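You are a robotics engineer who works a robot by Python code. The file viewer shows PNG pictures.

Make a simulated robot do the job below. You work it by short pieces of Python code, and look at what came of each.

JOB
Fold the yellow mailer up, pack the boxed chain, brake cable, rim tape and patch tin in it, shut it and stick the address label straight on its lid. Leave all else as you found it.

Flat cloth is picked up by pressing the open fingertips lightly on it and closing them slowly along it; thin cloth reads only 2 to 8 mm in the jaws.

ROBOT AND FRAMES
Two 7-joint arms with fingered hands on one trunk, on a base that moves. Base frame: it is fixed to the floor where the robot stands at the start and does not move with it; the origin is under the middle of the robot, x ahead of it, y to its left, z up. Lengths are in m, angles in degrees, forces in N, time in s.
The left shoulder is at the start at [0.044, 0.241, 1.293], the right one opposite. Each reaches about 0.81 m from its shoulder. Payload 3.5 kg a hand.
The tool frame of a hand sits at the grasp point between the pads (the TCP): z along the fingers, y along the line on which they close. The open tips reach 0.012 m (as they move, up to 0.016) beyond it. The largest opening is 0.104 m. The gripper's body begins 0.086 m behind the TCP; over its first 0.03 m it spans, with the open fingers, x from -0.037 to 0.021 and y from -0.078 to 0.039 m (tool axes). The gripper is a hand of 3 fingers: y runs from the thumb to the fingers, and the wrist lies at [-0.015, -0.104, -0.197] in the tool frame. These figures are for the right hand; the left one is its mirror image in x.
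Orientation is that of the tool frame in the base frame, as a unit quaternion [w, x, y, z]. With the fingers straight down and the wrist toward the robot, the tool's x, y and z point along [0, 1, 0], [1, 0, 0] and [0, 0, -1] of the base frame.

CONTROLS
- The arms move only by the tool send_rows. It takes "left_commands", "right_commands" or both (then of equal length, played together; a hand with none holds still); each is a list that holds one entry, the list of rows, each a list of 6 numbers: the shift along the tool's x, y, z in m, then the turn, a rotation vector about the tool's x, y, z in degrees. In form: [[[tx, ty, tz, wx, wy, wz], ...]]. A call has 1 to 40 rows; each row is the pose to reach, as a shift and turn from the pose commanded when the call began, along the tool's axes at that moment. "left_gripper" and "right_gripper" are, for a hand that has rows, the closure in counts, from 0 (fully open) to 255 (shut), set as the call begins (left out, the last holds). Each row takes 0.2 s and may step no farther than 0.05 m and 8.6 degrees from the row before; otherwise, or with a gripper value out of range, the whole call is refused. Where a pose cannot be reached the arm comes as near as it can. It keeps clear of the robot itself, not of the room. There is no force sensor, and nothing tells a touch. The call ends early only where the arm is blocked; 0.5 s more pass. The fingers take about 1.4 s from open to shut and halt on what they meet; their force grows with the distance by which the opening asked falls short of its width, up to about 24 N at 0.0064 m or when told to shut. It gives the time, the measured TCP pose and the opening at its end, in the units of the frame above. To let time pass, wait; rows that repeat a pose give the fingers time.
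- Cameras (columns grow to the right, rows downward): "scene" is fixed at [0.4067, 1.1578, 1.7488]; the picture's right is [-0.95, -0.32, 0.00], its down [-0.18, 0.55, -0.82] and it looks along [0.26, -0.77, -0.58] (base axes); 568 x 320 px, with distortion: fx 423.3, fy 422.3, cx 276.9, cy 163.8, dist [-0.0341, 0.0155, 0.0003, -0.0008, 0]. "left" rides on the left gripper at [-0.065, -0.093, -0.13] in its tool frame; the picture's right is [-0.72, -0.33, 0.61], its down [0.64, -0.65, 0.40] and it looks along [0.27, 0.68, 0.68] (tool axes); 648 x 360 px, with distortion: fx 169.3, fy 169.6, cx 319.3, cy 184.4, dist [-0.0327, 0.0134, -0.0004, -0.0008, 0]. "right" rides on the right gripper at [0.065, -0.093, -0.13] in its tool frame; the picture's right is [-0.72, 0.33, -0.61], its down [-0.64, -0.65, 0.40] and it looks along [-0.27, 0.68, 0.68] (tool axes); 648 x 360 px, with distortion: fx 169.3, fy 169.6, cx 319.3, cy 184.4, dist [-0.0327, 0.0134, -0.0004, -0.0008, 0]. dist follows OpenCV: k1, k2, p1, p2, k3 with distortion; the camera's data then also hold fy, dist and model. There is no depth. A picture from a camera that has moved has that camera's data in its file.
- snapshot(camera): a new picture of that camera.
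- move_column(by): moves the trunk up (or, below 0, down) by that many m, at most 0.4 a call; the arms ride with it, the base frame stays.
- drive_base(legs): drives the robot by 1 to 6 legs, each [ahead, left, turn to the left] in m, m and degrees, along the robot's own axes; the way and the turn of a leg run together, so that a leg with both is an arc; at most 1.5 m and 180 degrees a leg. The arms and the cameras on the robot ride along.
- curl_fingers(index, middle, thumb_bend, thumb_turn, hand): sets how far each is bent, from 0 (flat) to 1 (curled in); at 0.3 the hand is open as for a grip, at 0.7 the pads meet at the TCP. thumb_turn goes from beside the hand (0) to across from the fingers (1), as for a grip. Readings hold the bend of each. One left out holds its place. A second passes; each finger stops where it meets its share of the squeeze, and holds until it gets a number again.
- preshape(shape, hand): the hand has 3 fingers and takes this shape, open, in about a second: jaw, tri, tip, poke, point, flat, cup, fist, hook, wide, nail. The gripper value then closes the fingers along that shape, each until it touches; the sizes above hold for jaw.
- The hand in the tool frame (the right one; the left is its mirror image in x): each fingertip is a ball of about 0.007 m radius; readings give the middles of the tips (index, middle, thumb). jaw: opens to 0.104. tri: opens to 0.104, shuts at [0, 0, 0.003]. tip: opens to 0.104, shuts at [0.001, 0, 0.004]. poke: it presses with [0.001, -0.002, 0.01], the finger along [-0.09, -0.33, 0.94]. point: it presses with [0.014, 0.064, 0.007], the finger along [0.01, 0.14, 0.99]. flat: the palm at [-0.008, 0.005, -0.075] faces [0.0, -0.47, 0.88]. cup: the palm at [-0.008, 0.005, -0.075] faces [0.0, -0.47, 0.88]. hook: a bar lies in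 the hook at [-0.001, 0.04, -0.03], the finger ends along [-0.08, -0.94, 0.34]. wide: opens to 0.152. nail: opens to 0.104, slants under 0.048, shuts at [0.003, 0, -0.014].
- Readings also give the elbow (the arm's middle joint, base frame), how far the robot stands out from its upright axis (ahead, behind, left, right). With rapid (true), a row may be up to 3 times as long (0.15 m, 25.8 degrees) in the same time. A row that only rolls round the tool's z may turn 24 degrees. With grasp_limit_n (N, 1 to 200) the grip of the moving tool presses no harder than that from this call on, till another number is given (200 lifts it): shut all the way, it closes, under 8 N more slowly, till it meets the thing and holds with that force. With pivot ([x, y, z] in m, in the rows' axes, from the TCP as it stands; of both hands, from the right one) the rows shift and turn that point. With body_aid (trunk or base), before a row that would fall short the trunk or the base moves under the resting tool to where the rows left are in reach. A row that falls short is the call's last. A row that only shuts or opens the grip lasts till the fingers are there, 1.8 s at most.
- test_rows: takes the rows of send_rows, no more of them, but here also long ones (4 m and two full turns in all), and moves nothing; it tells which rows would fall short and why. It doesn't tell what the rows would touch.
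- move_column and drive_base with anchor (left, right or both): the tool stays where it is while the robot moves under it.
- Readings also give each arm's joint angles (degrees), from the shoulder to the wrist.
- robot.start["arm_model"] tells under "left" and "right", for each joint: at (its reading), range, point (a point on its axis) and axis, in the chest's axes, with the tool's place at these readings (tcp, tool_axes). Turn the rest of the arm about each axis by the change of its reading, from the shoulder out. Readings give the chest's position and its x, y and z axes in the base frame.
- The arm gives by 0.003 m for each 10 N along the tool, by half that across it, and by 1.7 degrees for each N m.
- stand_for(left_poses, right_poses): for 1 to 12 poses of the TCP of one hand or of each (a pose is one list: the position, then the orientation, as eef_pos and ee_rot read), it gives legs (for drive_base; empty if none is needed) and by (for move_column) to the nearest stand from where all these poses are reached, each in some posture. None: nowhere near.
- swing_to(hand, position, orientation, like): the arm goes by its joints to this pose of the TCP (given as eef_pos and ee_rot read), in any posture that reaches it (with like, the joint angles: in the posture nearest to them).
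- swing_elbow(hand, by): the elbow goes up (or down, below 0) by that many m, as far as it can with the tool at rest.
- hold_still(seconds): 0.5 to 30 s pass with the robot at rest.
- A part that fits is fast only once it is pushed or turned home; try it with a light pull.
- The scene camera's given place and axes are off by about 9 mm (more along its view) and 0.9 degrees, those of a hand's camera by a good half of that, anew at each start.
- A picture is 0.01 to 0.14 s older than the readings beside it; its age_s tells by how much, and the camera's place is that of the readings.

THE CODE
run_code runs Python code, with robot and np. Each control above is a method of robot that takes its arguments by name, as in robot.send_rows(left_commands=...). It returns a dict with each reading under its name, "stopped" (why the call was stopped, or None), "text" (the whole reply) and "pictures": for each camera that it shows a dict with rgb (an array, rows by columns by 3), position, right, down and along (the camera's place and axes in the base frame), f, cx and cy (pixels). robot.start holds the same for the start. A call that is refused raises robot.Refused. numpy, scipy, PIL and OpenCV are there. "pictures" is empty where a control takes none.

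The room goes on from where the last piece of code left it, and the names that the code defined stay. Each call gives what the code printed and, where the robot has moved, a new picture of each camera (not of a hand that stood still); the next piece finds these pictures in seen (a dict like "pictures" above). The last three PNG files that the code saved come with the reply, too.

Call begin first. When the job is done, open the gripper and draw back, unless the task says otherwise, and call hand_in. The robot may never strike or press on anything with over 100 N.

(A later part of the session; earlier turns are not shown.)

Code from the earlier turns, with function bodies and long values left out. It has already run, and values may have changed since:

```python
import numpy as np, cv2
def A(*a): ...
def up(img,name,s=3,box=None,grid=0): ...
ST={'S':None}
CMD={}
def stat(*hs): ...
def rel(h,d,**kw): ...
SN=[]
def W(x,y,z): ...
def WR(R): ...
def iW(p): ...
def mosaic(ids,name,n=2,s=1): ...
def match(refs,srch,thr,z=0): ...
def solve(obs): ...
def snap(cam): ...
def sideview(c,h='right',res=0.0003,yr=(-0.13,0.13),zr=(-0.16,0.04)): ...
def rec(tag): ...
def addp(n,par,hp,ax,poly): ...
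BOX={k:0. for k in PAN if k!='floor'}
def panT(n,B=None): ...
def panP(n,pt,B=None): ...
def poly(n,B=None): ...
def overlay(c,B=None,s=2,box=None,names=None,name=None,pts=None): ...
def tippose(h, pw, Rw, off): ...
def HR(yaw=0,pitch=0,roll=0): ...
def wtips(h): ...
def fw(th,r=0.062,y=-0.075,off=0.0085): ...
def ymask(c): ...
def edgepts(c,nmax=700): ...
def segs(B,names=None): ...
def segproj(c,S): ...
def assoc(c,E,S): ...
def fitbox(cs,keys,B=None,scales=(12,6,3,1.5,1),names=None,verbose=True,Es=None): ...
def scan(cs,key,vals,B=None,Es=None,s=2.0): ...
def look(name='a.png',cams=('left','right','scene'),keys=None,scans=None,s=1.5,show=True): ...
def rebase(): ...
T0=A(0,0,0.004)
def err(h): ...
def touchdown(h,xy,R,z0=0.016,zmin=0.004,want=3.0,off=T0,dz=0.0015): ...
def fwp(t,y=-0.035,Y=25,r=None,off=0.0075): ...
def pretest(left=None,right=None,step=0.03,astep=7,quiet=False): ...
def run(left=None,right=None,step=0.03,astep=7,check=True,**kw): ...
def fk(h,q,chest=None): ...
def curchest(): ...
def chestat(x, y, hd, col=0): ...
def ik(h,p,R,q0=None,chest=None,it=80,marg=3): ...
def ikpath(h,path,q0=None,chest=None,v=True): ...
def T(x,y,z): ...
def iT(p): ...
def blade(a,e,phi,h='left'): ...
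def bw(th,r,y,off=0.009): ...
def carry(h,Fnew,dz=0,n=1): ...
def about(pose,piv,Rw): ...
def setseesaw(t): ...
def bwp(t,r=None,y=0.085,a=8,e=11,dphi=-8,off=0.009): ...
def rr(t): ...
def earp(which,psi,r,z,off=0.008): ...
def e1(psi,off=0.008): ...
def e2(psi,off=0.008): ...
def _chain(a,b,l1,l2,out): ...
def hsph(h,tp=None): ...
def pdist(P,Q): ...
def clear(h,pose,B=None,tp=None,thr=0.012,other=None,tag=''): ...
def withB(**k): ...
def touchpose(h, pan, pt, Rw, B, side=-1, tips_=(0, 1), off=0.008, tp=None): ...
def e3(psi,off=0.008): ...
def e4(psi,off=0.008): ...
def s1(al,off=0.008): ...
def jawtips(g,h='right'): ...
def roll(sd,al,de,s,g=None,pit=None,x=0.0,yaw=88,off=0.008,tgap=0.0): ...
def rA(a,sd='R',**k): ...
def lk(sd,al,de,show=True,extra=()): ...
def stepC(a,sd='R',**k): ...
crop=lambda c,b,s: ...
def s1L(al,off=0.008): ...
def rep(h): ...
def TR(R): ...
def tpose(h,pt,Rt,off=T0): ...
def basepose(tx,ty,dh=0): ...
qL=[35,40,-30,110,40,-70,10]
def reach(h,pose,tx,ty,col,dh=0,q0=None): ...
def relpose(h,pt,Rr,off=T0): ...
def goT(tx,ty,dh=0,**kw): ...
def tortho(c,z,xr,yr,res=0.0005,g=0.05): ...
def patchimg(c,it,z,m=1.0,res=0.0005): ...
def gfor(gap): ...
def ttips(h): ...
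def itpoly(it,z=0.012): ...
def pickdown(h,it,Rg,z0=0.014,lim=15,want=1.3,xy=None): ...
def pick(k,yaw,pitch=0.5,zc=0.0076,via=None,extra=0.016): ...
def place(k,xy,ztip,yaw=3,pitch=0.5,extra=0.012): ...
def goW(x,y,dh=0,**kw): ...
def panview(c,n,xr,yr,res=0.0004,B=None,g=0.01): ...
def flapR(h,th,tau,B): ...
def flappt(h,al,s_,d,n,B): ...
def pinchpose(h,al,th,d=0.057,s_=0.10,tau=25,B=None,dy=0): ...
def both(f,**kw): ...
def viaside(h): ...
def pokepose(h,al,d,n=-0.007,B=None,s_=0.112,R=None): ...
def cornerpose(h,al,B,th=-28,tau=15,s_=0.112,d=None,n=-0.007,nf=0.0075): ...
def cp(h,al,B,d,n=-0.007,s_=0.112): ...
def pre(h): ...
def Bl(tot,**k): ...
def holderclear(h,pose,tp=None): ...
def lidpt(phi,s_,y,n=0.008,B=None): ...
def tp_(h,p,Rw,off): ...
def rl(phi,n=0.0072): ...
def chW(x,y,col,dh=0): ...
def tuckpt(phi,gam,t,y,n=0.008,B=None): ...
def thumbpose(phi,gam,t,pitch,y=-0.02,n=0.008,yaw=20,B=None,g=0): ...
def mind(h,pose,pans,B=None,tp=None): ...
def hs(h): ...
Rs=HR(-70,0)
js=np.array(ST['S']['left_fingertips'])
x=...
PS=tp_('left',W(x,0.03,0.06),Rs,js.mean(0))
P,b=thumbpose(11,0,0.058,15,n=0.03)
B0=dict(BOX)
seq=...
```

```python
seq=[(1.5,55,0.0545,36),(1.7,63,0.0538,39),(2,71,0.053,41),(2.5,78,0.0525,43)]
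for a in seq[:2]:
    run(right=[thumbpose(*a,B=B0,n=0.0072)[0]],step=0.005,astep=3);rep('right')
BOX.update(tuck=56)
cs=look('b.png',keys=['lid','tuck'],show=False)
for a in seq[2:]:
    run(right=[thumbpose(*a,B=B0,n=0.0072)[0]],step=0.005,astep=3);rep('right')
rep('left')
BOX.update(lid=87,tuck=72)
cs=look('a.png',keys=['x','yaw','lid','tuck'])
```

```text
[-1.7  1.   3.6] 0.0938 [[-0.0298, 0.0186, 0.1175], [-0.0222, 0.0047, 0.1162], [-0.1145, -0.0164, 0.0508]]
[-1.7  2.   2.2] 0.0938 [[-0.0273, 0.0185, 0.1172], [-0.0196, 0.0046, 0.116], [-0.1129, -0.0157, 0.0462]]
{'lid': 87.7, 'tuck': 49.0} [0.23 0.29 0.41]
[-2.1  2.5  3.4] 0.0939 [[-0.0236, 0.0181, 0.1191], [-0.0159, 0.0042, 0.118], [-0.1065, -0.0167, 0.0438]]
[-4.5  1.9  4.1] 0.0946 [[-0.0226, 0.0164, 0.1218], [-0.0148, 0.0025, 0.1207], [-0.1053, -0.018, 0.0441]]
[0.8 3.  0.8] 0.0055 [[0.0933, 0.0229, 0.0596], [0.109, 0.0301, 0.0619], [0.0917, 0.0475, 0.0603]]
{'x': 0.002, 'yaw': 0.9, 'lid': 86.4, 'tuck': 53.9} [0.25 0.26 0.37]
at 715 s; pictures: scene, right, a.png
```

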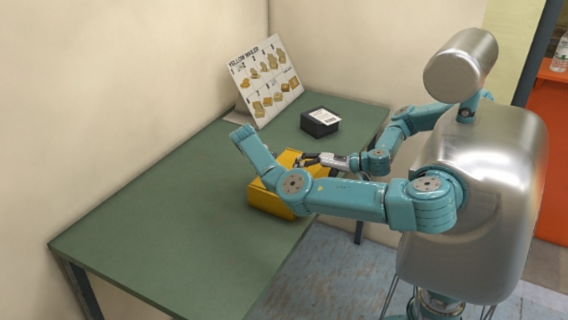

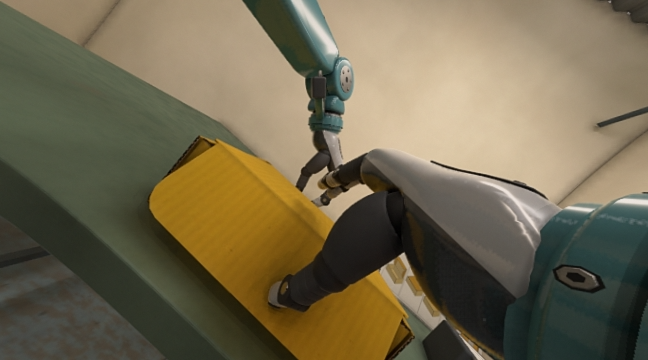

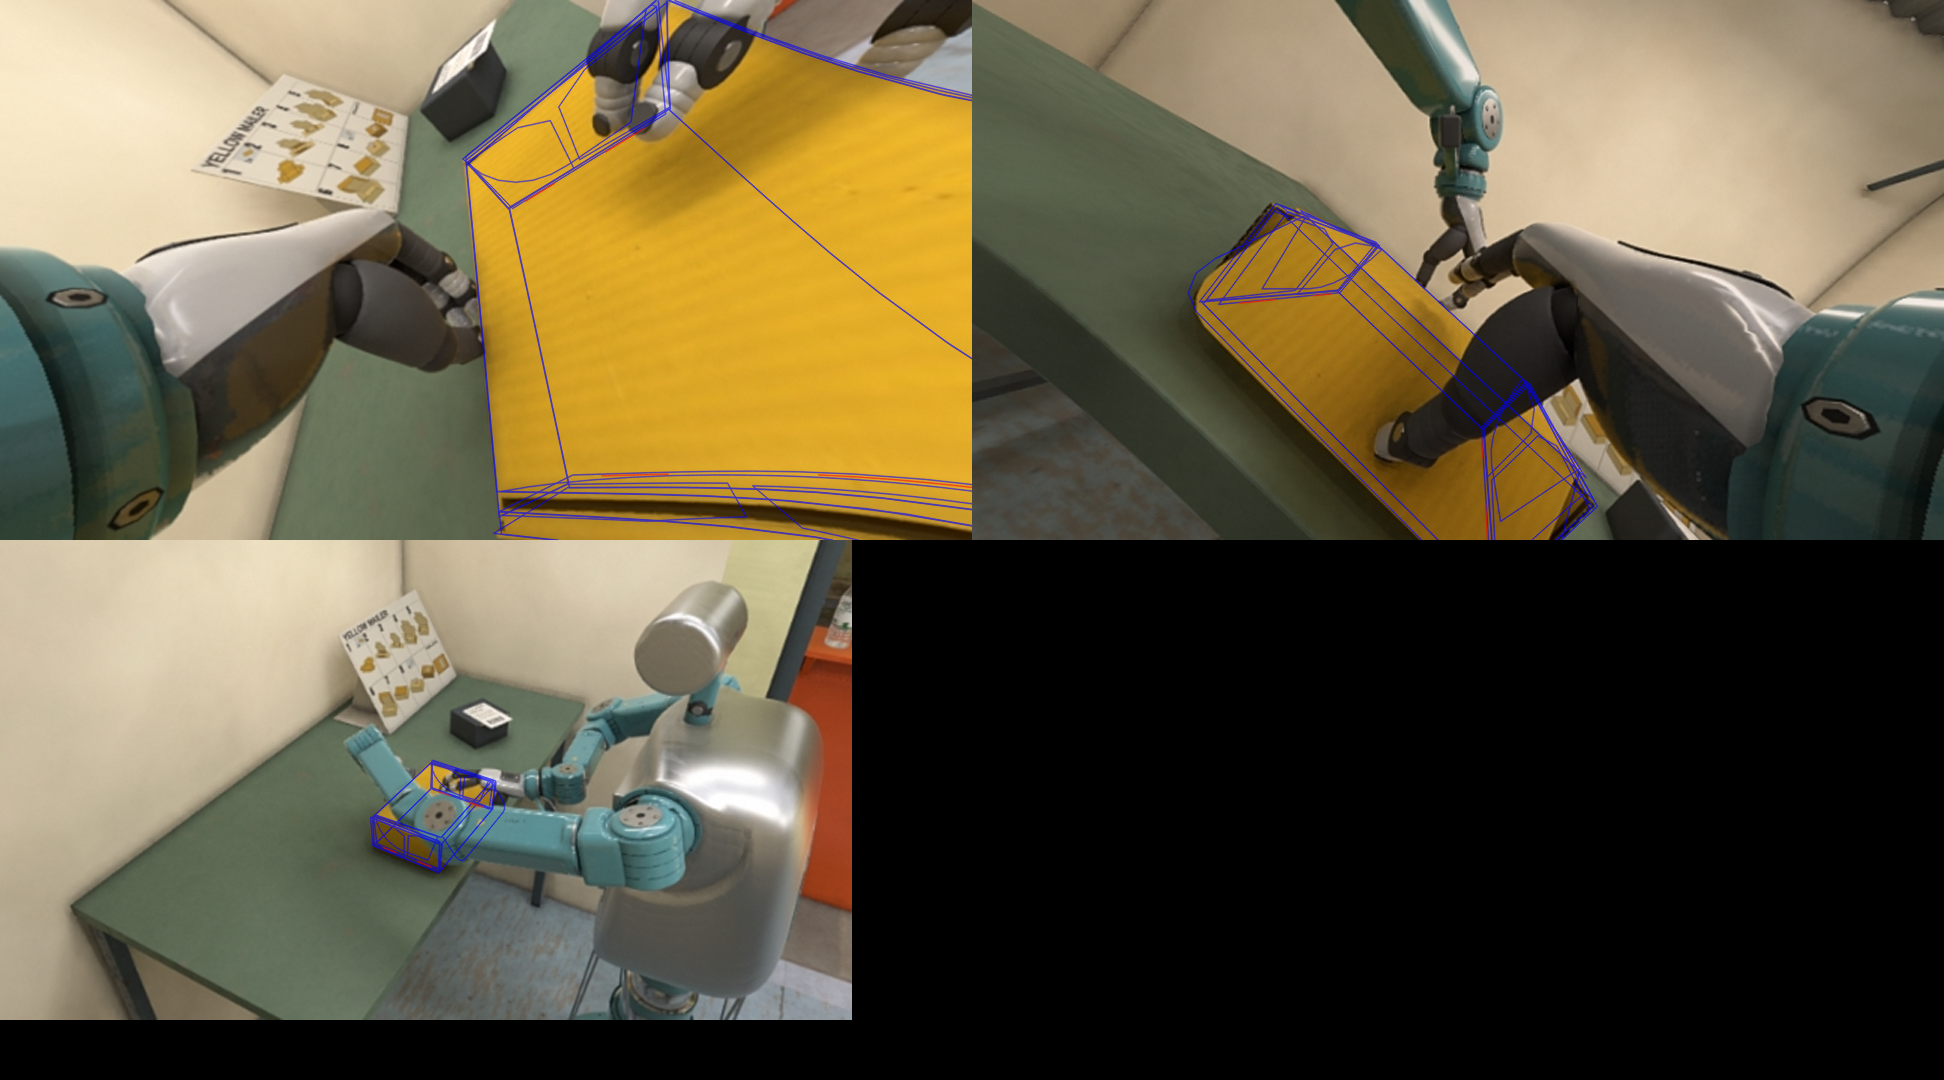

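```python
run(right=[thumbpose(*a,B=B0,n=n)[0] for a,n in [((2,65,0.053,40),0.008),((2,50,0.054,35),0.009),((2,35,0.055,30),0.012),((5,25,0.058,25),0.035)]],step=0.006,astep=3)
rep('right')
p,R=CMD['right']
PRv=tippose('right',(-0.10,-0.17,0.12),HR(45,25),T0)
run(right=[(p+WR(A(0,-0.04,0.03)),R),PRv])
BOX.update(lid=82,tuck=35)
cs=look('a.png',keys=['x','y','yaw','lid','tuck','front'],scans={'lid':np.arange(70,90,1.5),'tuck':np.arange(15,70,2.)})
```

```text
[1.2 0.3 0.6] 0.0984 [[-0.044, 0.0217, 0.1581], [-0.0367, 0.0077, 0.1565], [-0.143, -0.0198, 0.1077]]
{'x': -0.0014, 'y': 0.0013, 'yaw': 1.9, 'lid': 88.2, 'tuck': 38.9, 'front': 111.7} [0.53 0.56 0.52]
at 723 s; pictures: scene, right, a.png
```

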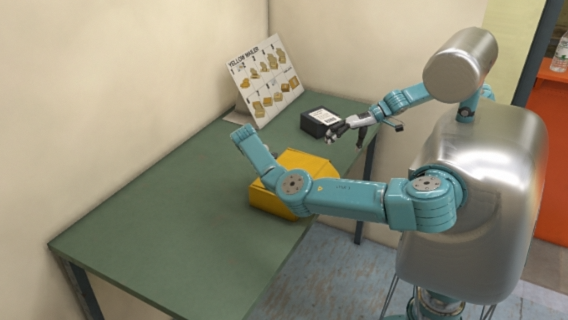

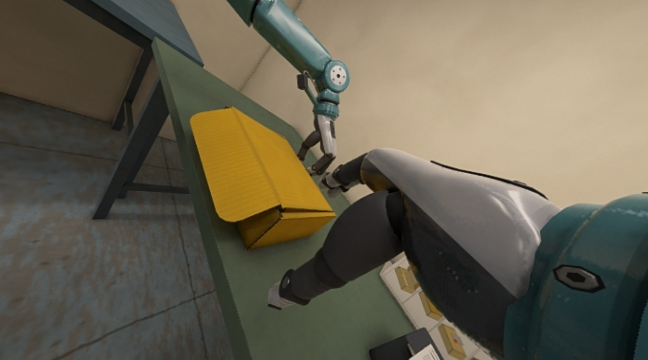

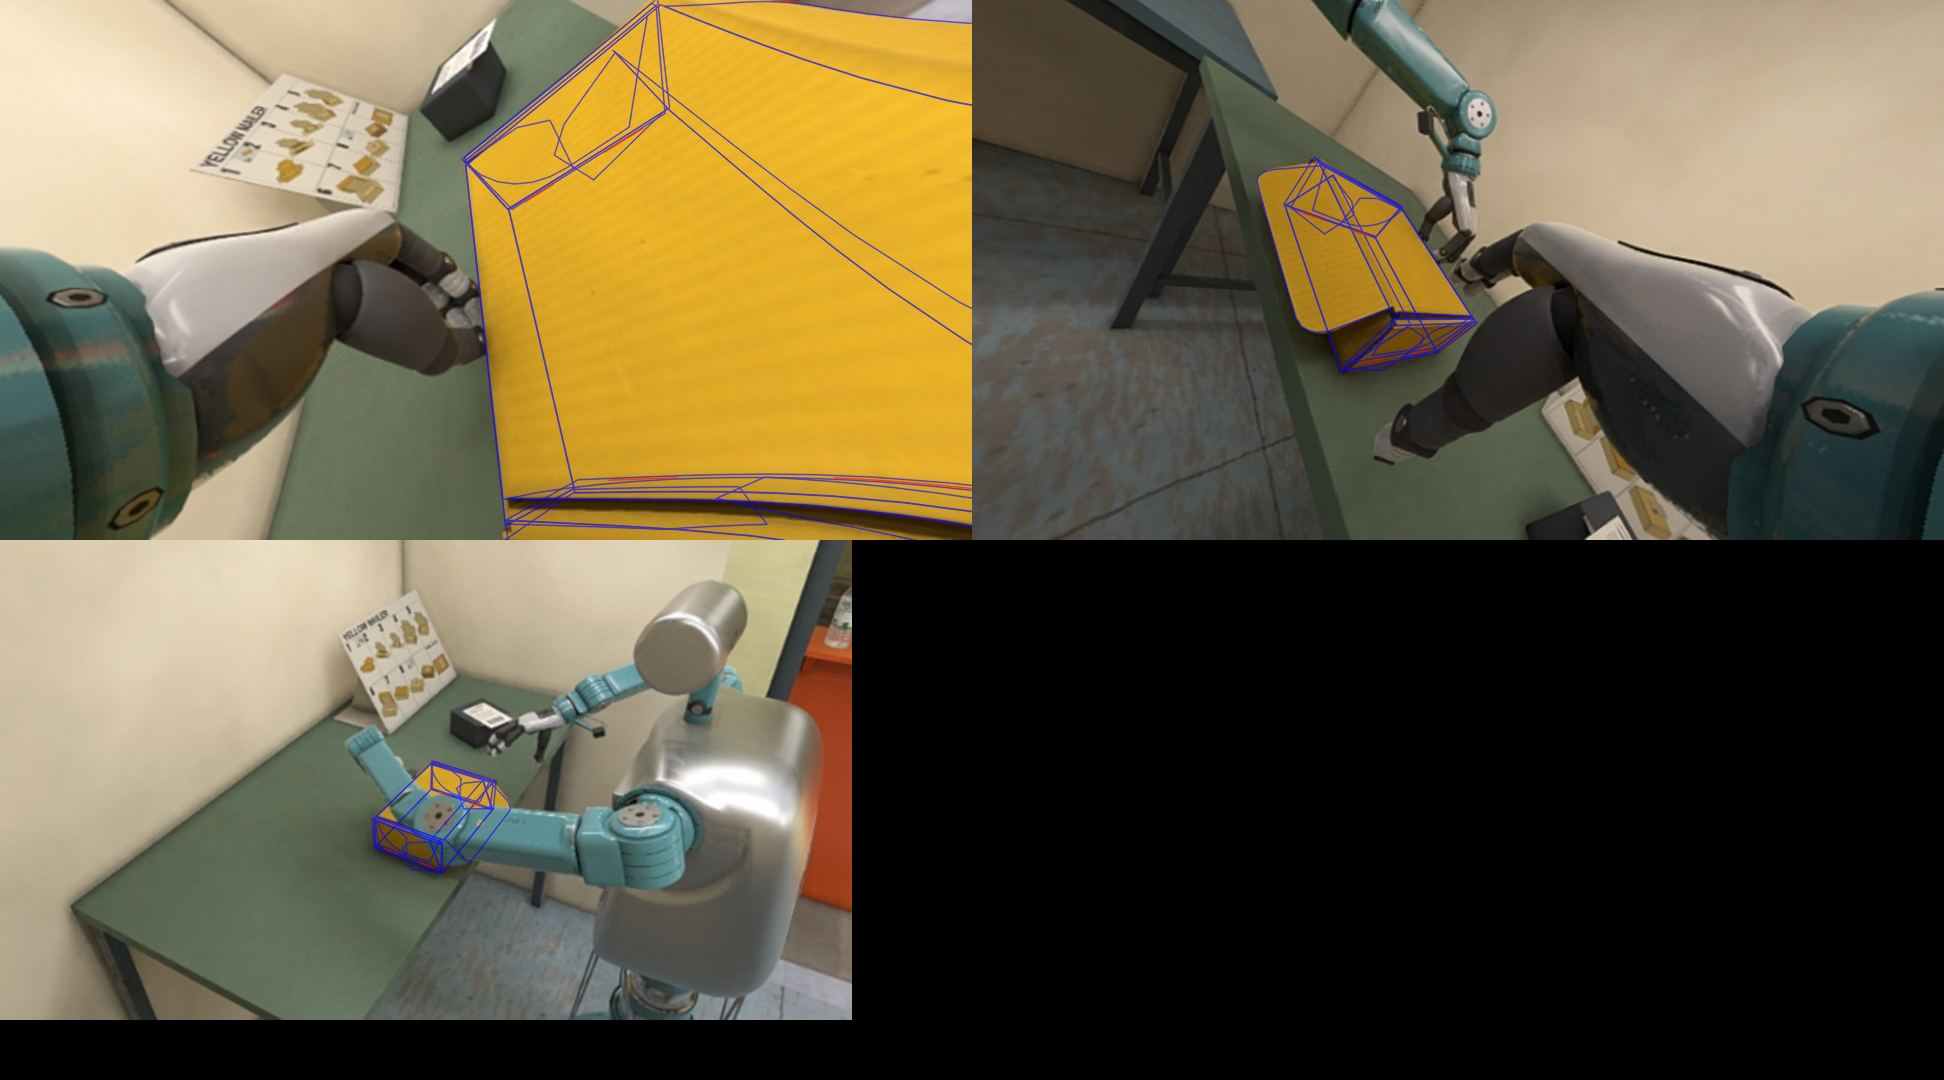

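```python
BOX.update(front=88)
BOX.update(fitbox(cs,['x','y','yaw','lid','tuck']));rebase()
up(cs[1]['rgb'],'b.png',s=6,box=(180,90,350,260))
TJr=np.array(ST['S']['right_fingertips']);print(TJr.tolist())
B0=dict(BOX);phi0=180-B0['back']-B0['lid'];g0=B0['tuck']
def edgept(phi,gam,y): return tuckpt(phi,gam,0.0702,y,0,B0)[0]
Rh=HR(40,68)
E0=iW(edgept(phi0,g0,-0.03));print(E0)
for dz in (-0.014,-0.017,-0.020):
    P=tp_('right',W(*(E0+A(0.010,0,dz))),Rh,TJr[2]);clear('right',P,tp=TJr,thr=0.02,other=CMD['left'],tag=str(dz))
q,e,pts=ik('right',*P);print(q.round(0),e,iW(pts[3]).round(2),iW(pts[5]).round(2))
E1=iW(edgept(35,g0-8,-0.03));P1=tp_('right',W(*(E1+A(0.010,0,-0.014))),Rh,TJr[2]);clear('right',P1,tuckpt(35,g0-8,0,0)[1],tp=TJr,thr=0.02,other=CMD['left'])
clear('left',CMD['left'],tuckpt(35,g0-8,0,0)[1],thr=0.03)
Ppre=tp_('right',W(*(E0+A(-0.025,-0.03,-0.005))),Rh,TJr[2])
print(pretest(right=[tp_('right',W(-0.17,-0.12,0.08),HR(42,50),TJr[2]),Ppre,P,P1]))
```

```text
{'x': -0.0006, 'y': 0.003, 'yaw': 2.8, 'lid': 88.9, 'tuck': 36.1} [0.46 0.49 0.44]
frame {'o': array([0.7176, 0.0941, 0.8505]), 'a': -11.19799371059722}
[[0.0049, 0.0593, 0.002], [-0.0108, 0.0605, 0.0044], [-0.0003, -0.0592, 0.0016]]
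[-0.136  -0.03    0.0384]
-0.014 th2-tuck -3, thT-tuck 9, thT-table 17, th1-tuck 18
-0.017 th2-tuck 0, thT-tuck 11, thT-table 14, th1-tuck 16
-0.02 th2-tuck 1, thT-table 11, thT-tuck 14, th1-tuck 15
[ -5.  15. -24. 117. -54.  16.  65.] 0.0001495908665065786 [-0.53 -0.29  0.04] [-0.27 -0.17  0.05]
 th2-tuck -3, thT-tuck 4, th1-tuck 18
 th2-back 0, th2-lid 0, thT-back 4, indT-back 5, ind2-back 6, ind2-lid 7, th1-lid 9
True
at 723 s; pictures: scene, b.png
```

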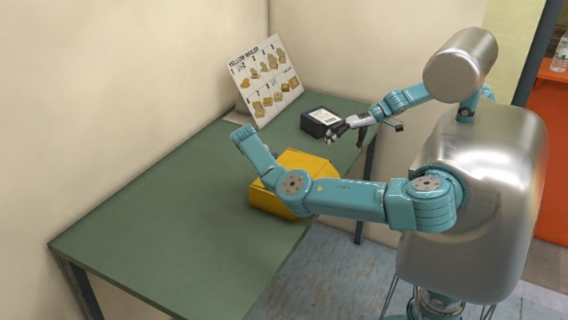

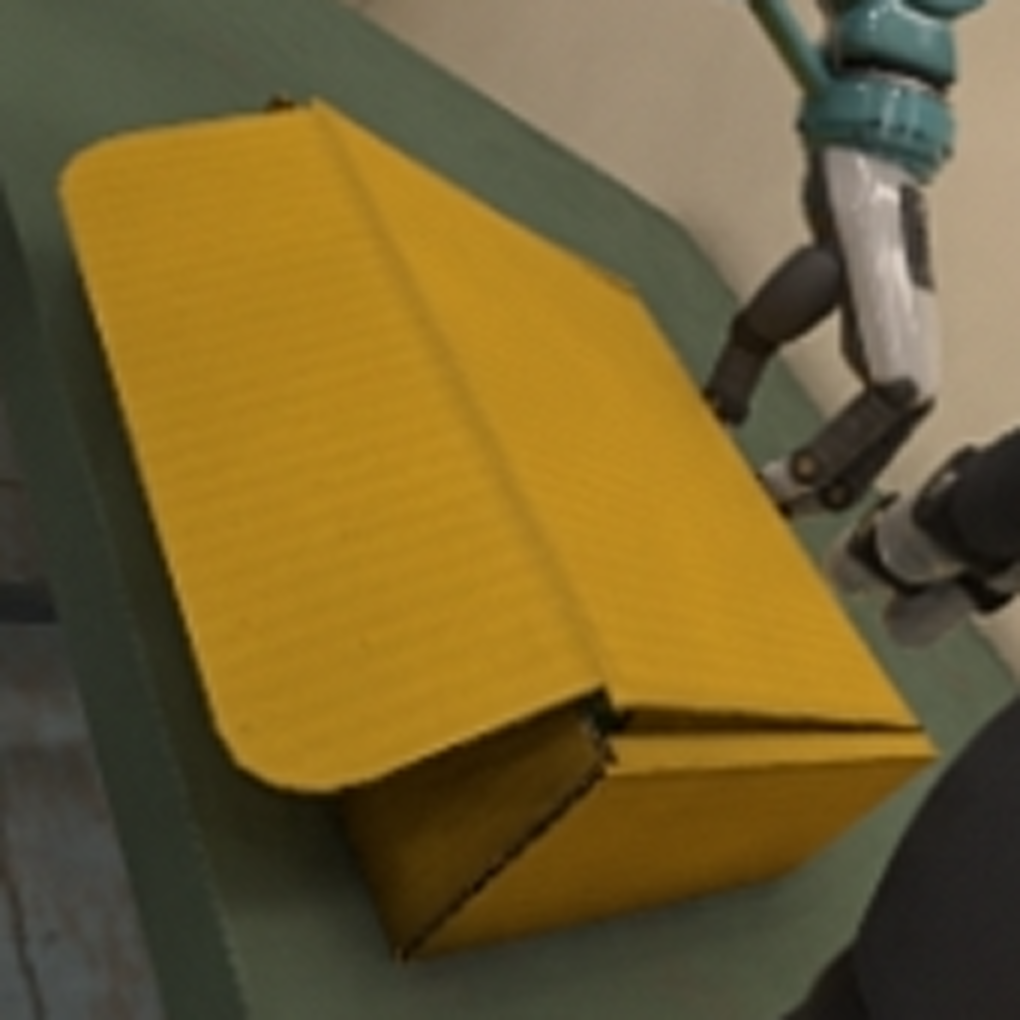

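```python
Rh=HR(40,72)
def hook(v): return tp_('right',W(*v),Rh,TJr[2])
P=hook(E0+A(0.011,0,-0.0195));clear('right',P,tp=TJr,thr=0.02)
run(right=[tp_('right',W(-0.17,-0.12,0.08),HR(42,50),TJr[2]),hook(E0+A(-0.025,-0.03,-0.012)),hook(E0+A(-0.012,-0.02,-0.0195))])
stat('right')
c1=snap('right')
run(right=[P],step=0.006);rep('right')
cs=look('a.png')
mosaic([overlay(c,s=4,box=(190,200,390,360),names=['tuck','front']) for c in (c1,cs[1])],'b.png')
```

```text
th2-tuck 2, thT-table 11, thT-tuck 14, th1-tuck 14
right p [0.5776 0.0831 0.9275] err mm [0.3 0.9 1.3] ang 0.3 gap 0.0984 jaw j [14.9, 44.1, -59.2, 117.8, -118.4, -32.8, 143.9] elb [0.2003, -0.2252, 0.9515]
[0.5 0.6 0.4] 0.0984 [[-0.0994, -0.0017, 0.1319], [-0.0873, -0.0121, 0.1323], [-0.1247, -0.0293, 0.0193]]
at 727 s; pictures: scene, right, a.png, b.png
```

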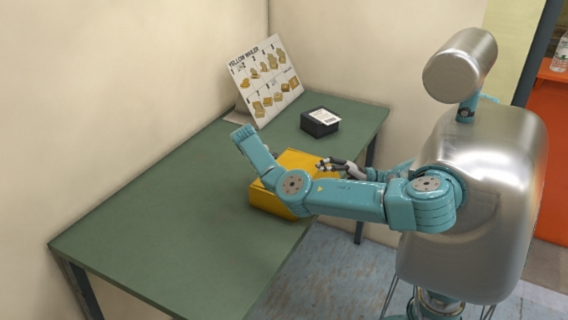

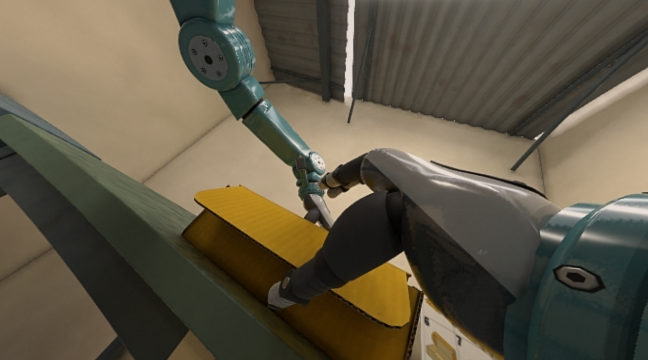

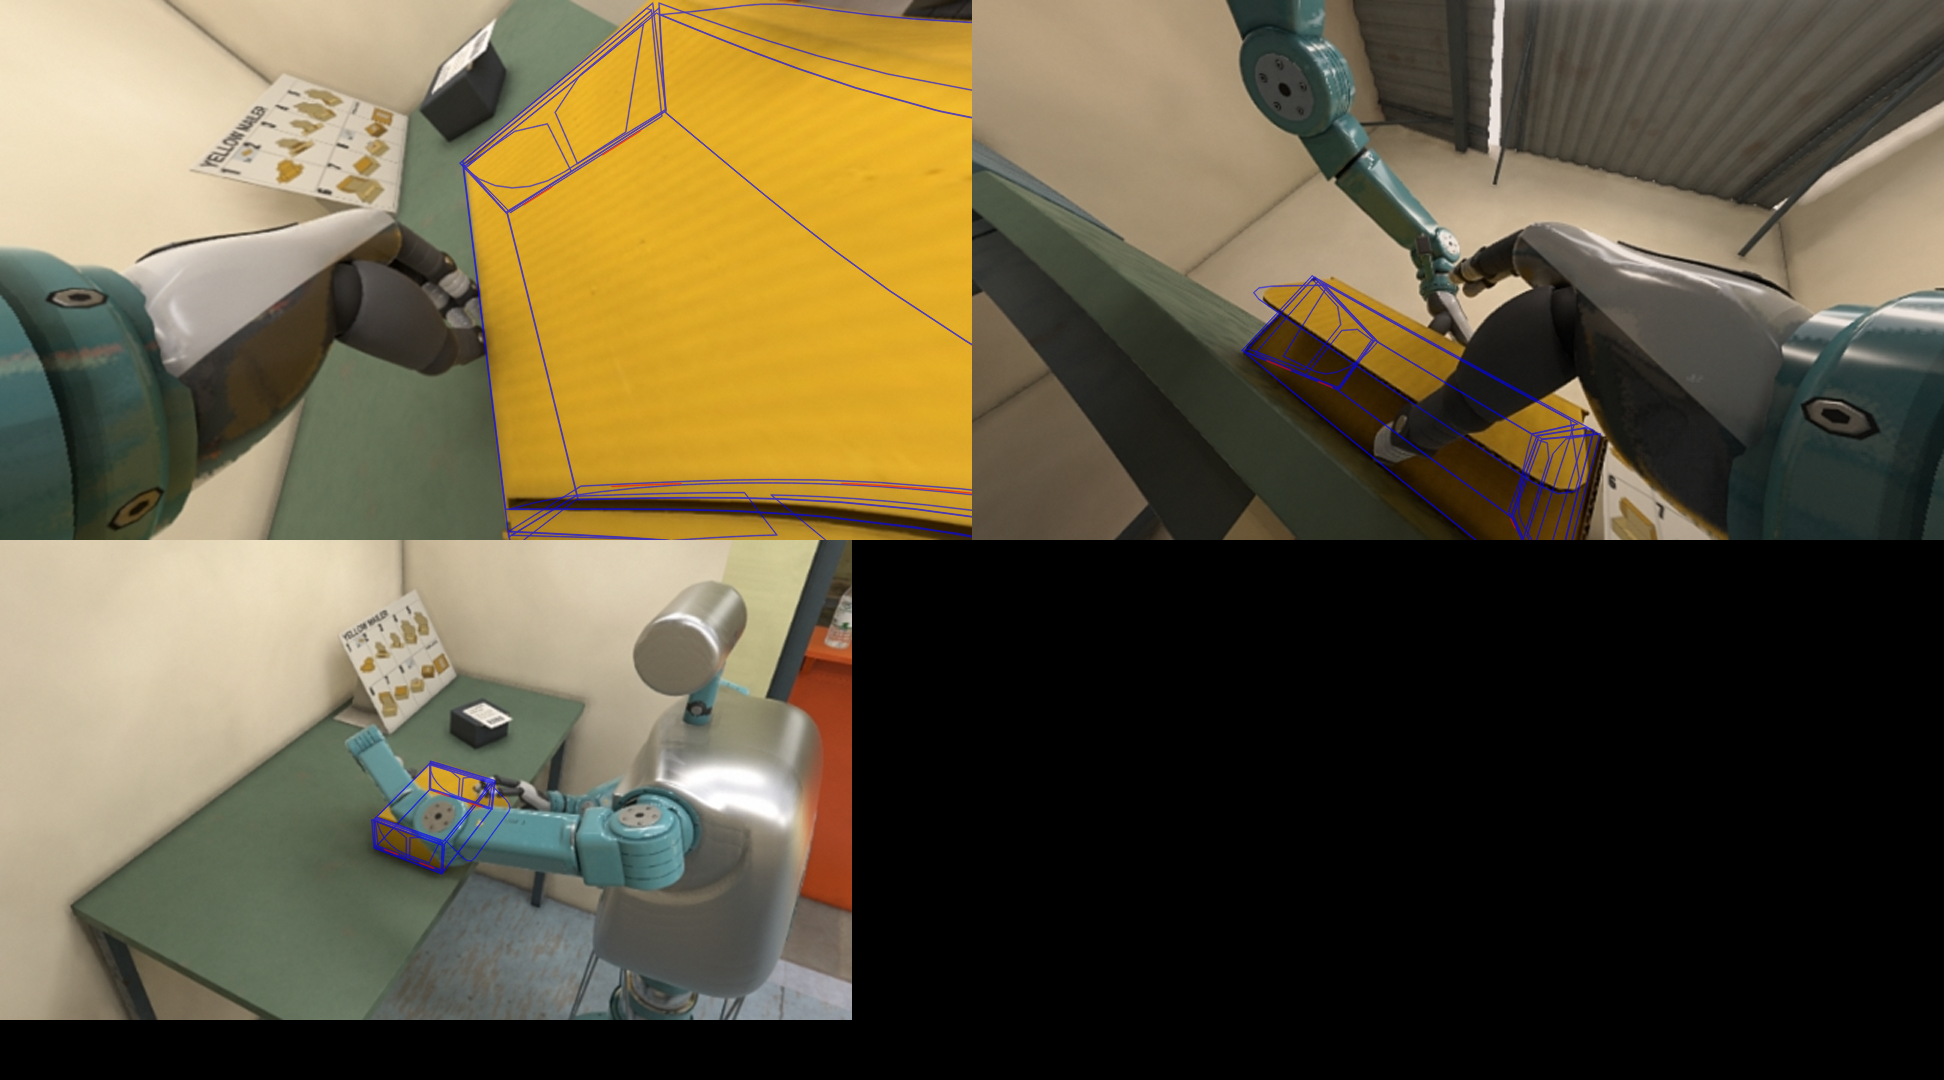

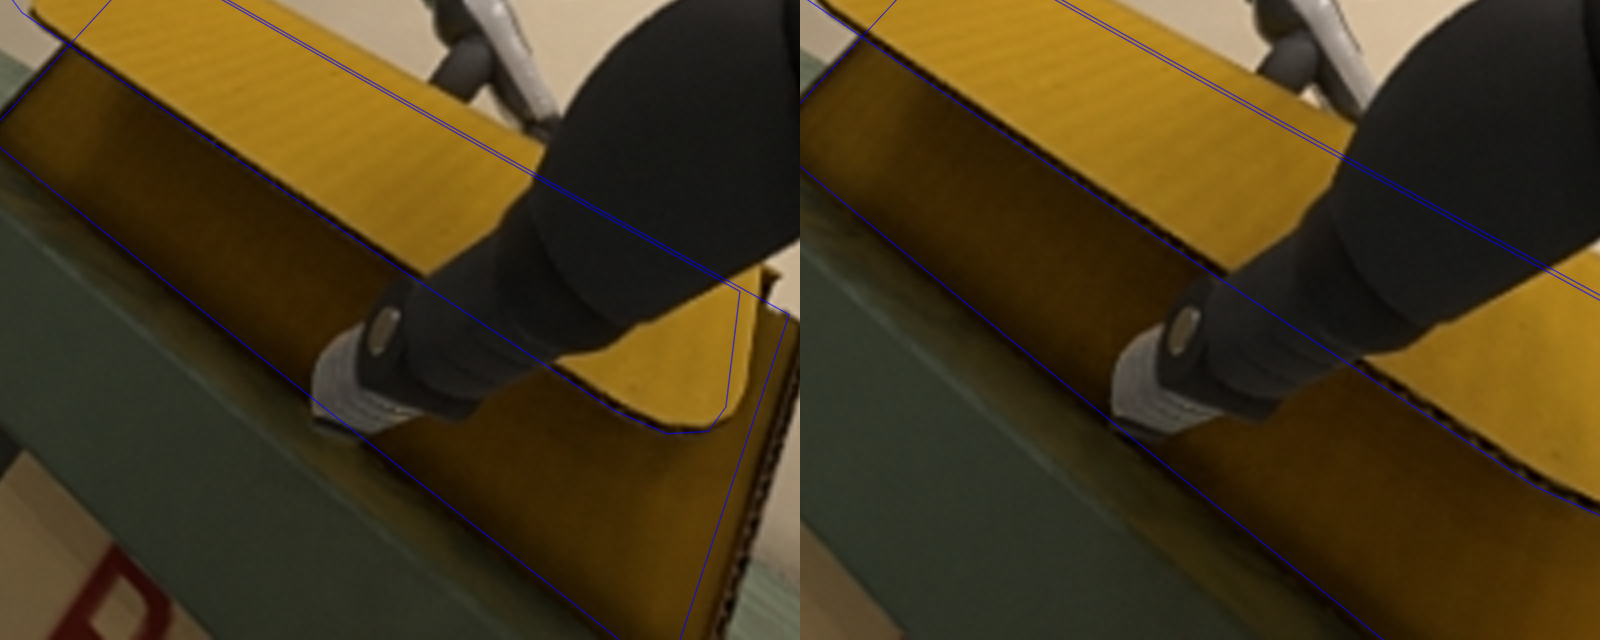

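```python
rs=[c for c in SN if c['cam']=='right'][-4:]
print([c['id'] for c in rs])
views=[rs[-1],rs[-2],[c for c in SN if c['cam']=='right'][-3],cs[0],cs[2]]
for init in (dict(lid=85,tuck=44,yaw=-1),dict(lid=86,tuck=42,yaw=0,y=-0.002)):
    b=fitbox(views,['x','y','yaw','lid','tuck','back'],B=withB(**init),scales=(5,3,1.5,1));print(b['score'])
BOX.update(b)
mosaic([overlay(c,s=2.5,box=(150,60,450,360)) for c in views[:3]],'a.png',n=3)
print(iW(panP('tuck',(0.389,-0.03,0.001))))
```

```text
[347, 350, 352, 354]
{'x': -0.0034, 'y': 0.0, 'yaw': -0.1, 'lid': 85.9, 'tuck': 47.0, 'back': 90.7} [0.23 0.24 0.38 0.41 0.37]
1.6177535877084952
{'x': 0.0005, 'y': -0.0022, 'yaw': -0.4, 'lid': 82.7, 'tuck': 45.5, 'back': 94.3} [0.27 0.27 0.48 0.43 0.41]
1.8516703248803768
[-0.1349 -0.0311  0.04  ]
at 727 s; pictures: none, as the robot has not moved
```

```python
B0=dict(BOX);g0=45
def hk(phi,gam,off=(0.015,0,-0.017)): return hook(iW(edgept(phi,gam,-0.03))+A(*off))
run(right=[hk(3,g0,(0.014,0,-0.021))]+[hk(p,g0-4) for p in (3,6,10,14,18,21)],step=0.006)
rep('right');rep('left')
BOX.update(lid=68,tuck=40)
cs=look('a.png',keys=['x','yaw','lid','tuck','pitch','z'],scans={'lid':np.arange(60,85,1.5)})
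BOX.update(pitch=0,z=0)
```

```text
[1.  2.3 0.7] 0.0949 [[-0.0975, -0.0012, 0.2083], [-0.0854, -0.0116, 0.2086], [-0.1237, -0.0273, 0.0987]]
[-0.5  1.4  0.5] 0.0078 [[0.0933, 0.0139, 0.0593], [0.1093, 0.0203, 0.0616], [0.0925, 0.0371, 0.0608]]
{'x': 0.0028, 'yaw': -0.9, 'lid': 63.4, 'tuck': 42.2, 'pitch': 0.0, 'z': 0.001} [0.54 0.39 0.42]
at 730 s; pictures: scene, right, a.png
```

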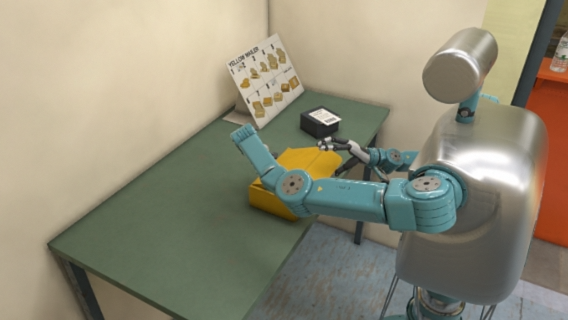

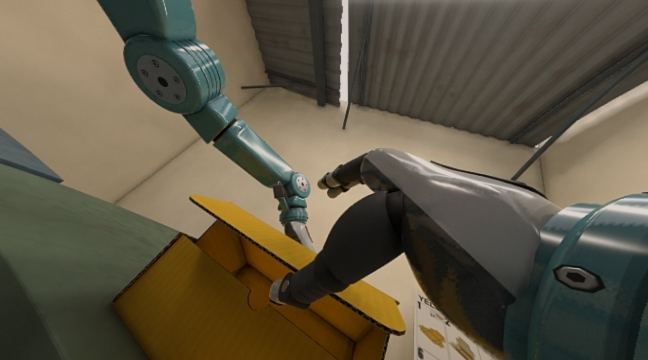

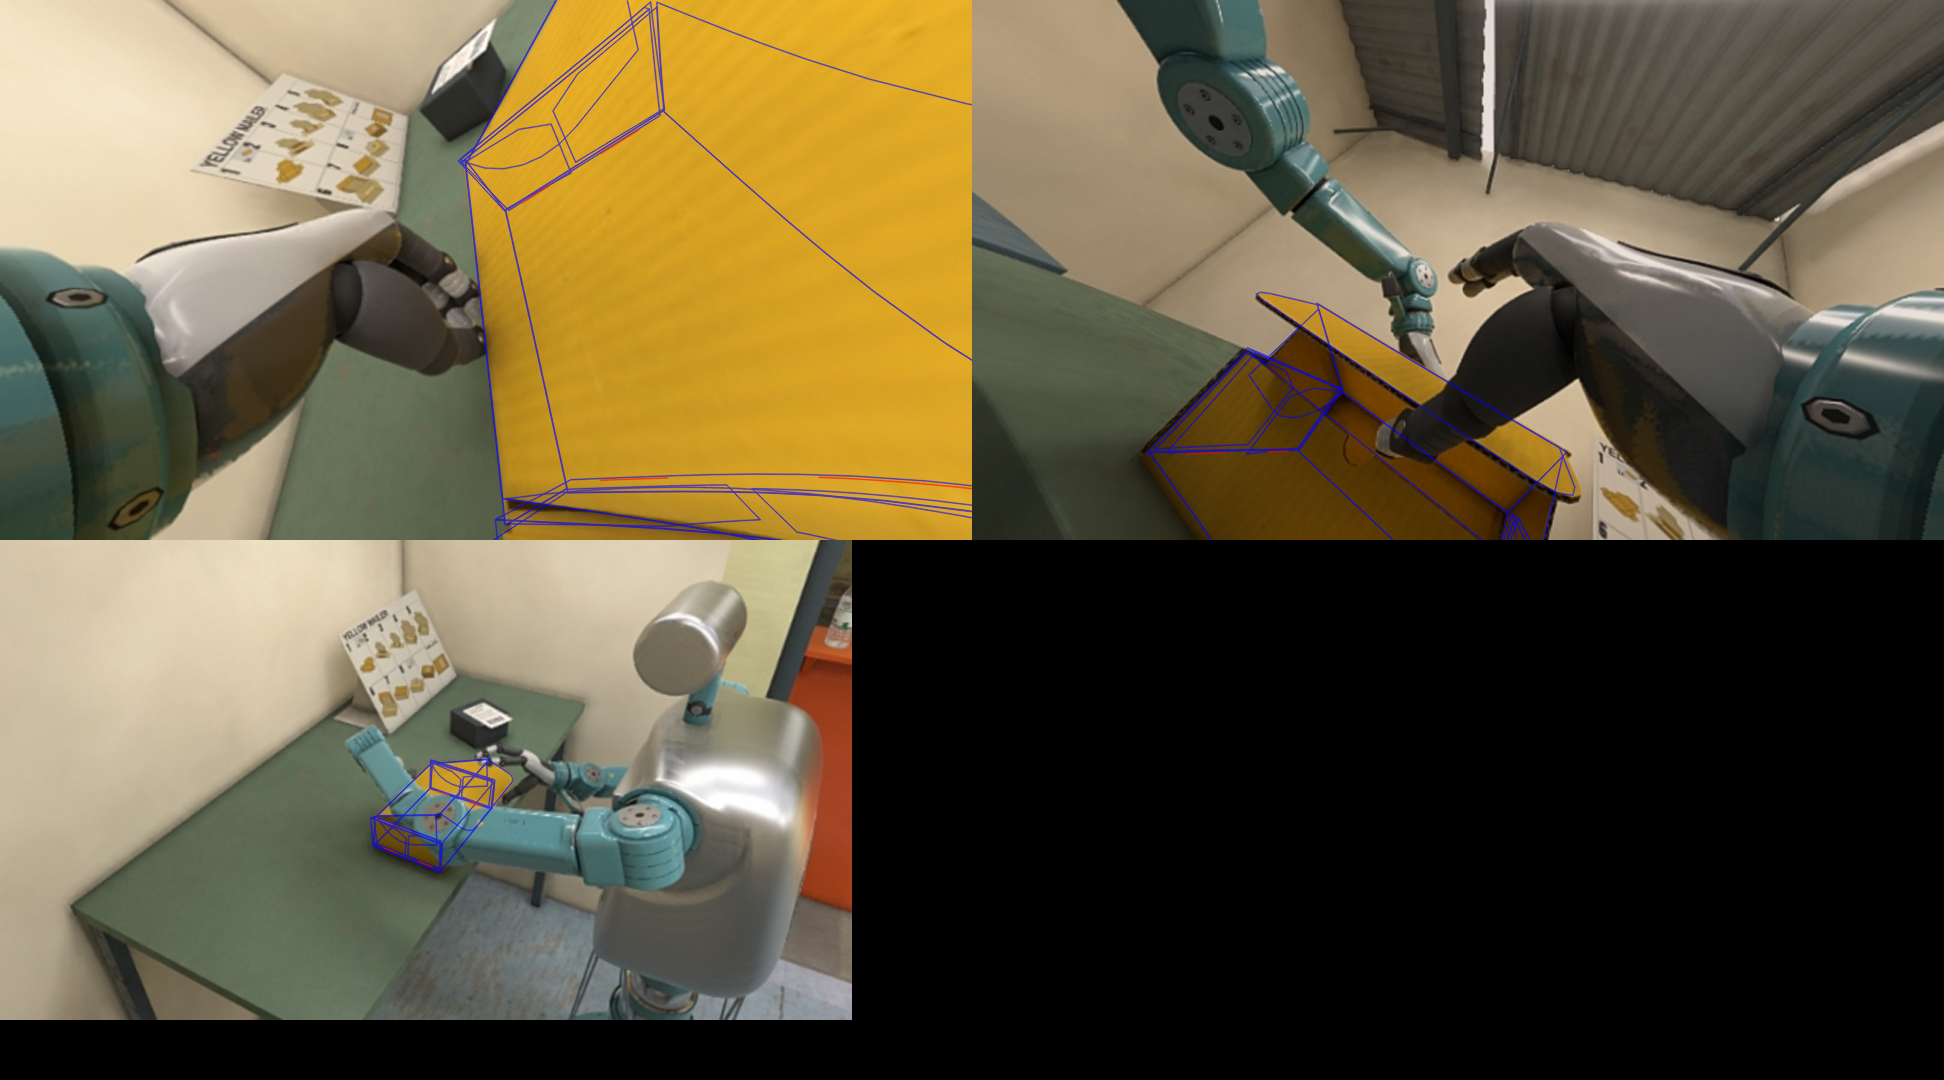

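```python
run(right=[hk(p,g0-6) for p in (25,29,33,37)],step=0.006)
rep('right')
BOX.update(lid=50,tuck=38,back=91)
cs=look('b.png',keys=['x','y','yaw','lid','tuck'],scans={'lid':np.arange(44,66,1.5)})
p,R=CMD['right']
run(right=[(p+WR(A(0,0,-0.018)),R),(p+WR(A(-0.04,-0.035,-0.02)),R)],step=0.008)
run(right=[tp_('right',W(-0.17,-0.14,0.15),HR(42,45),TJr[2])])
stat('right')
cs=look('a.png',keys=['x','y','yaw','lid','tuck','back','front'],scans={'lid':np.arange(44,66,1.5)})
```

```text
[0.7 0.7 1. ] 0.1039 [[-0.0804, -0.0028, 0.2688], [-0.0683, -0.0132, 0.2692], [-0.1054, -0.031, 0.1558]]
{'x': -0.0004, 'y': -0.0028, 'yaw': -0.5, 'lid': 51.0, 'tuck': 37.2} [0.61 0.28 0.52]
PRETEST (4 rows): ['right hand would fall short: row 2, 3, 4 (row 2: joint 4 at its end (1 is at the shoulder); short by 0.011 m and 5.0 degrees; the last pose is in reach with the trunk moved by 0.05 m; with body_aid the robot looks for a place from which the rows are in reach)']
Traceback (most recent call last):
  File "code140", line 7, in <module>
    run(right=[tp_('right',W(-0.17,-0.14,0.15),HR(42,45),TJr[2])])
    ~~~^^^^^^^^^^^^^^^^^^^^^^^^^^^^^^^^^^^^^^^^^^^^^^^^^^^^^^^^^^^
RuntimeError: pretest failed; nothing moved
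at 738 s; pictures: scene, right, b.png
```

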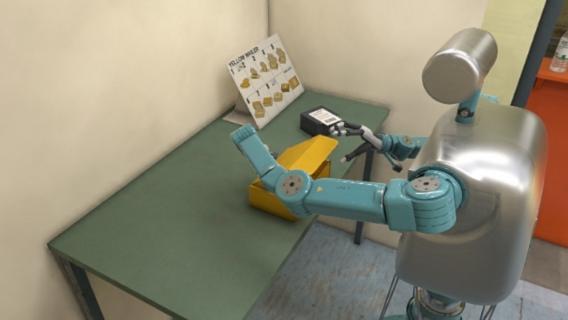

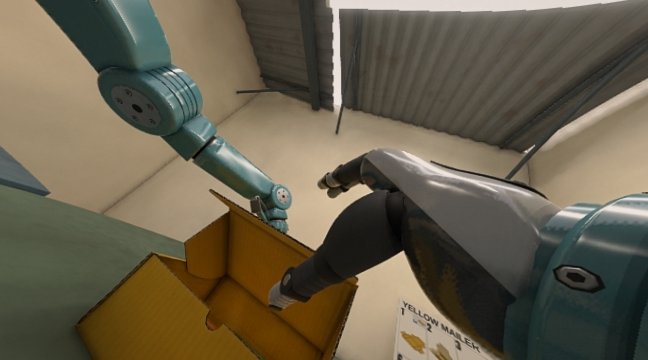

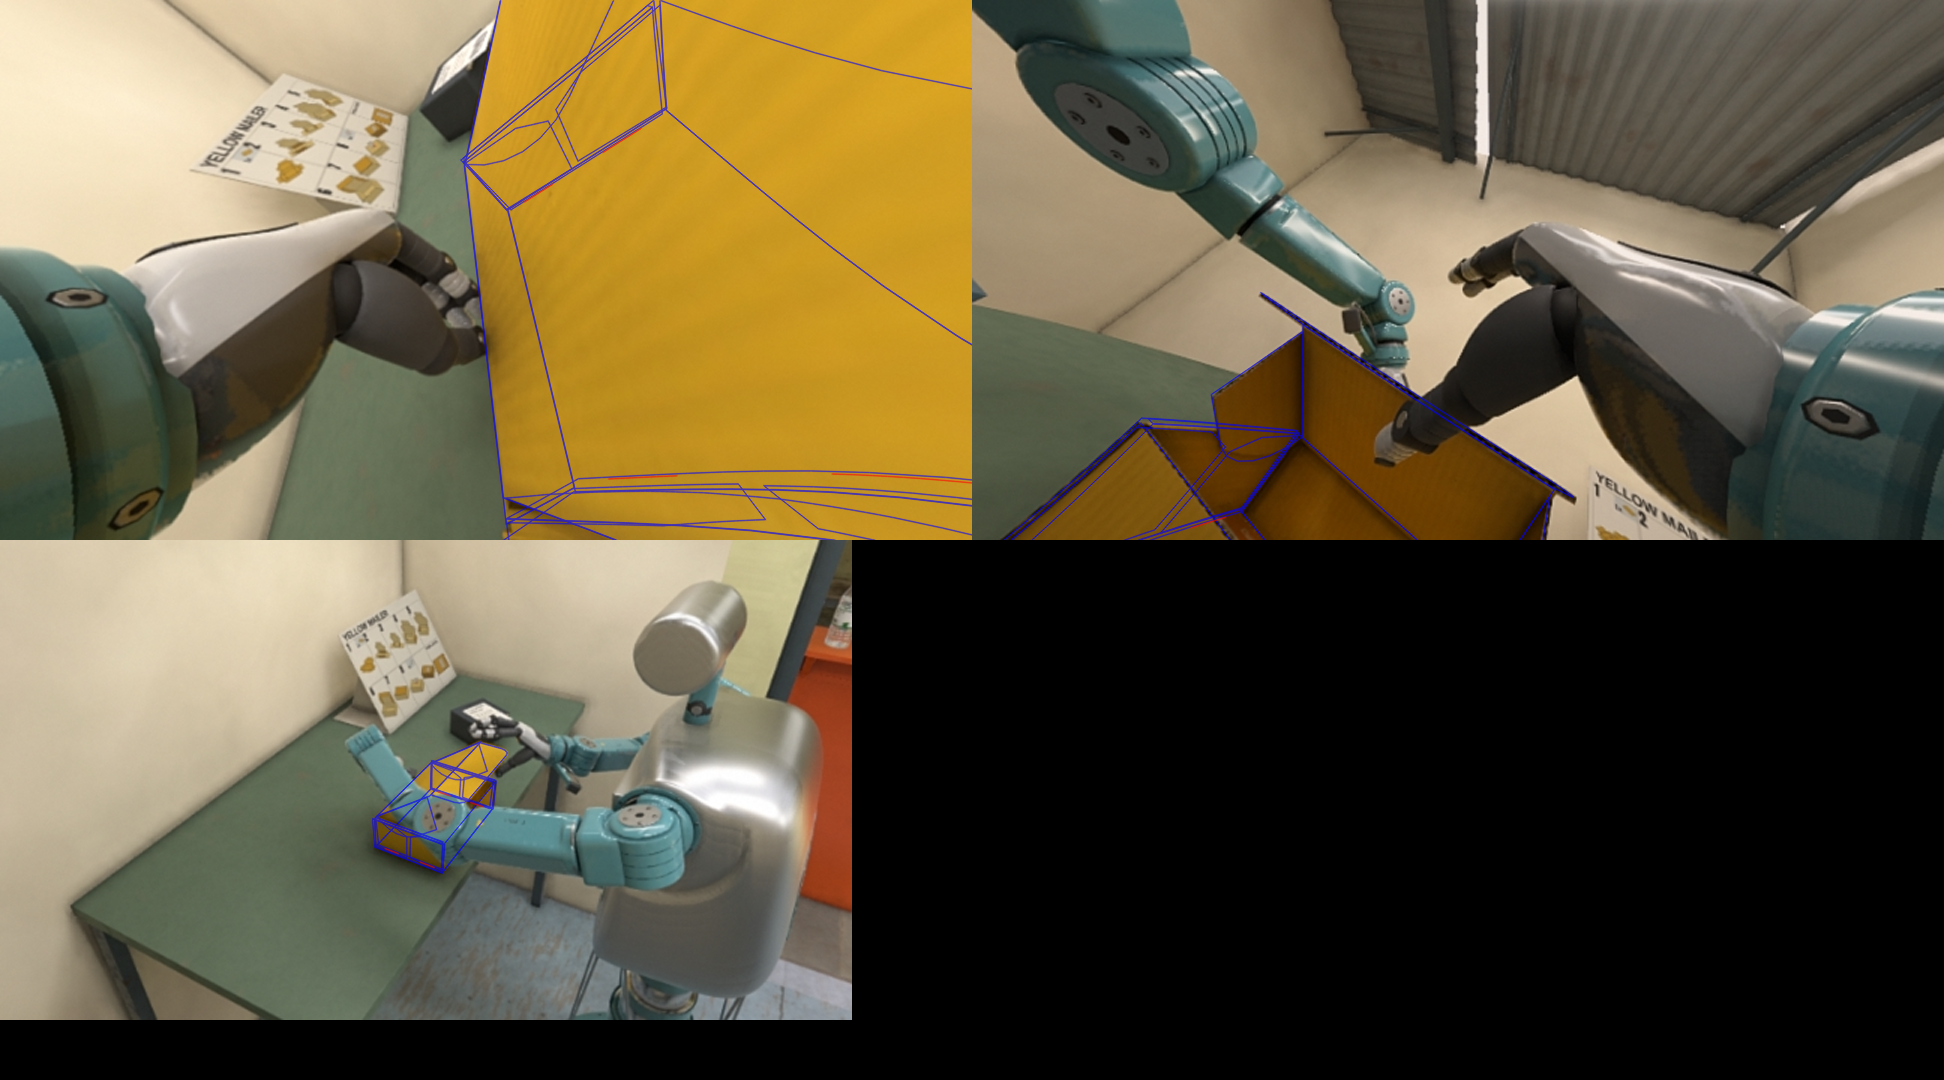

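```python
BOX.update(tuck=43,lid=53)
cs=look('b.png',keys=['x','y','yaw','lid','tuck','back','front'],show=False)
rebase();B0=dict(BOX);PHI=180-BOX['back']-BOX['lid'];print(PHI,BOX['tuck'])
def th2(phi,gam,t,pitch,n=0.0072,y=0.0,yaw=15):
    p,b=tuckpt(phi,gam,t,y,n,B0);return tp_('right',p,HR(yaw,pitch),TJr[2]),b
for a in [(PHI,43,0.054,12),(PHI,75,0.051,22),(PHI,105,0.048,32),(20,103,0.047,32)]:
    P,b=th2(*a);clear('right',P,b,tp=TJr,other=CMD['left'],tag=str(a),thr=0.015)
Pa=tp_('right',W(-0.145,-0.05,0.19),HR(30,45),TJr[2])
Pb=th2(PHI,43,0.054,14,n=0.025)[0]
print(pretest(right=[Pa,Pb]))
run(right=[Pa,Pb])
stat('right');rep('right')
cs=look('a.png',keys=['lid','tuck'])
```

```text
{'x': -0.0008, 'y': -0.0028, 'yaw': -0.5, 'lid': 51.3, 'tuck': 39.3, 'back': 90.8, 'front': 87.8} [0.61 0.32 0.55]
frame {'o': array([0.7163, 0.0915, 0.8505]), 'a': -11.658112710769686}
37.922178336682045 39.29736578505603
(37.922178336682045, 43, 0.054, 12) thT-tuck -1, th2-tuck 11
(37.922178336682045, 75, 0.051, 22) thT-tuck -1, th2-tuck 10
(37.922178336682045, 105, 0.048, 32) thT-tuck -1, th2-tuck 7
(20, 103, 0.047, 32) thT-tuck -1, thT-front 0, th2-tuck 4, th2-front 12
PRETEST (10 rows): ['right hand would fall short: row 2, 3, 4, 5, 6, 7, 8, 9, 10 (row 2: joint 4 at its end (1 is at the shoulder); short by 0.009 m and 5.0 degrees; another posture of the arm reaches the last pose; with body_aid the robot looks for a place from which the rows are in reach)']
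False
PRETEST (10 rows): ['right hand would fall short: row 2, 3, 4, 5, 6, 7, 8, 9, 10 (row 2: joint 4 at its end (1 is at the shoulder); short by 0.009 m and 5.0 degrees; another posture of the arm reaches the last pose; with body_aid the robot looks for a place from which the rows are in reach)']
Traceback (most recent call last):
  File "code141", line 11, in <module>
    run(right=[Pa,Pb])
    ~~~^^^^^^^^^^^^^^^
RuntimeError: pretest failed; nothing moved
at 738 s; pictures: scene
```

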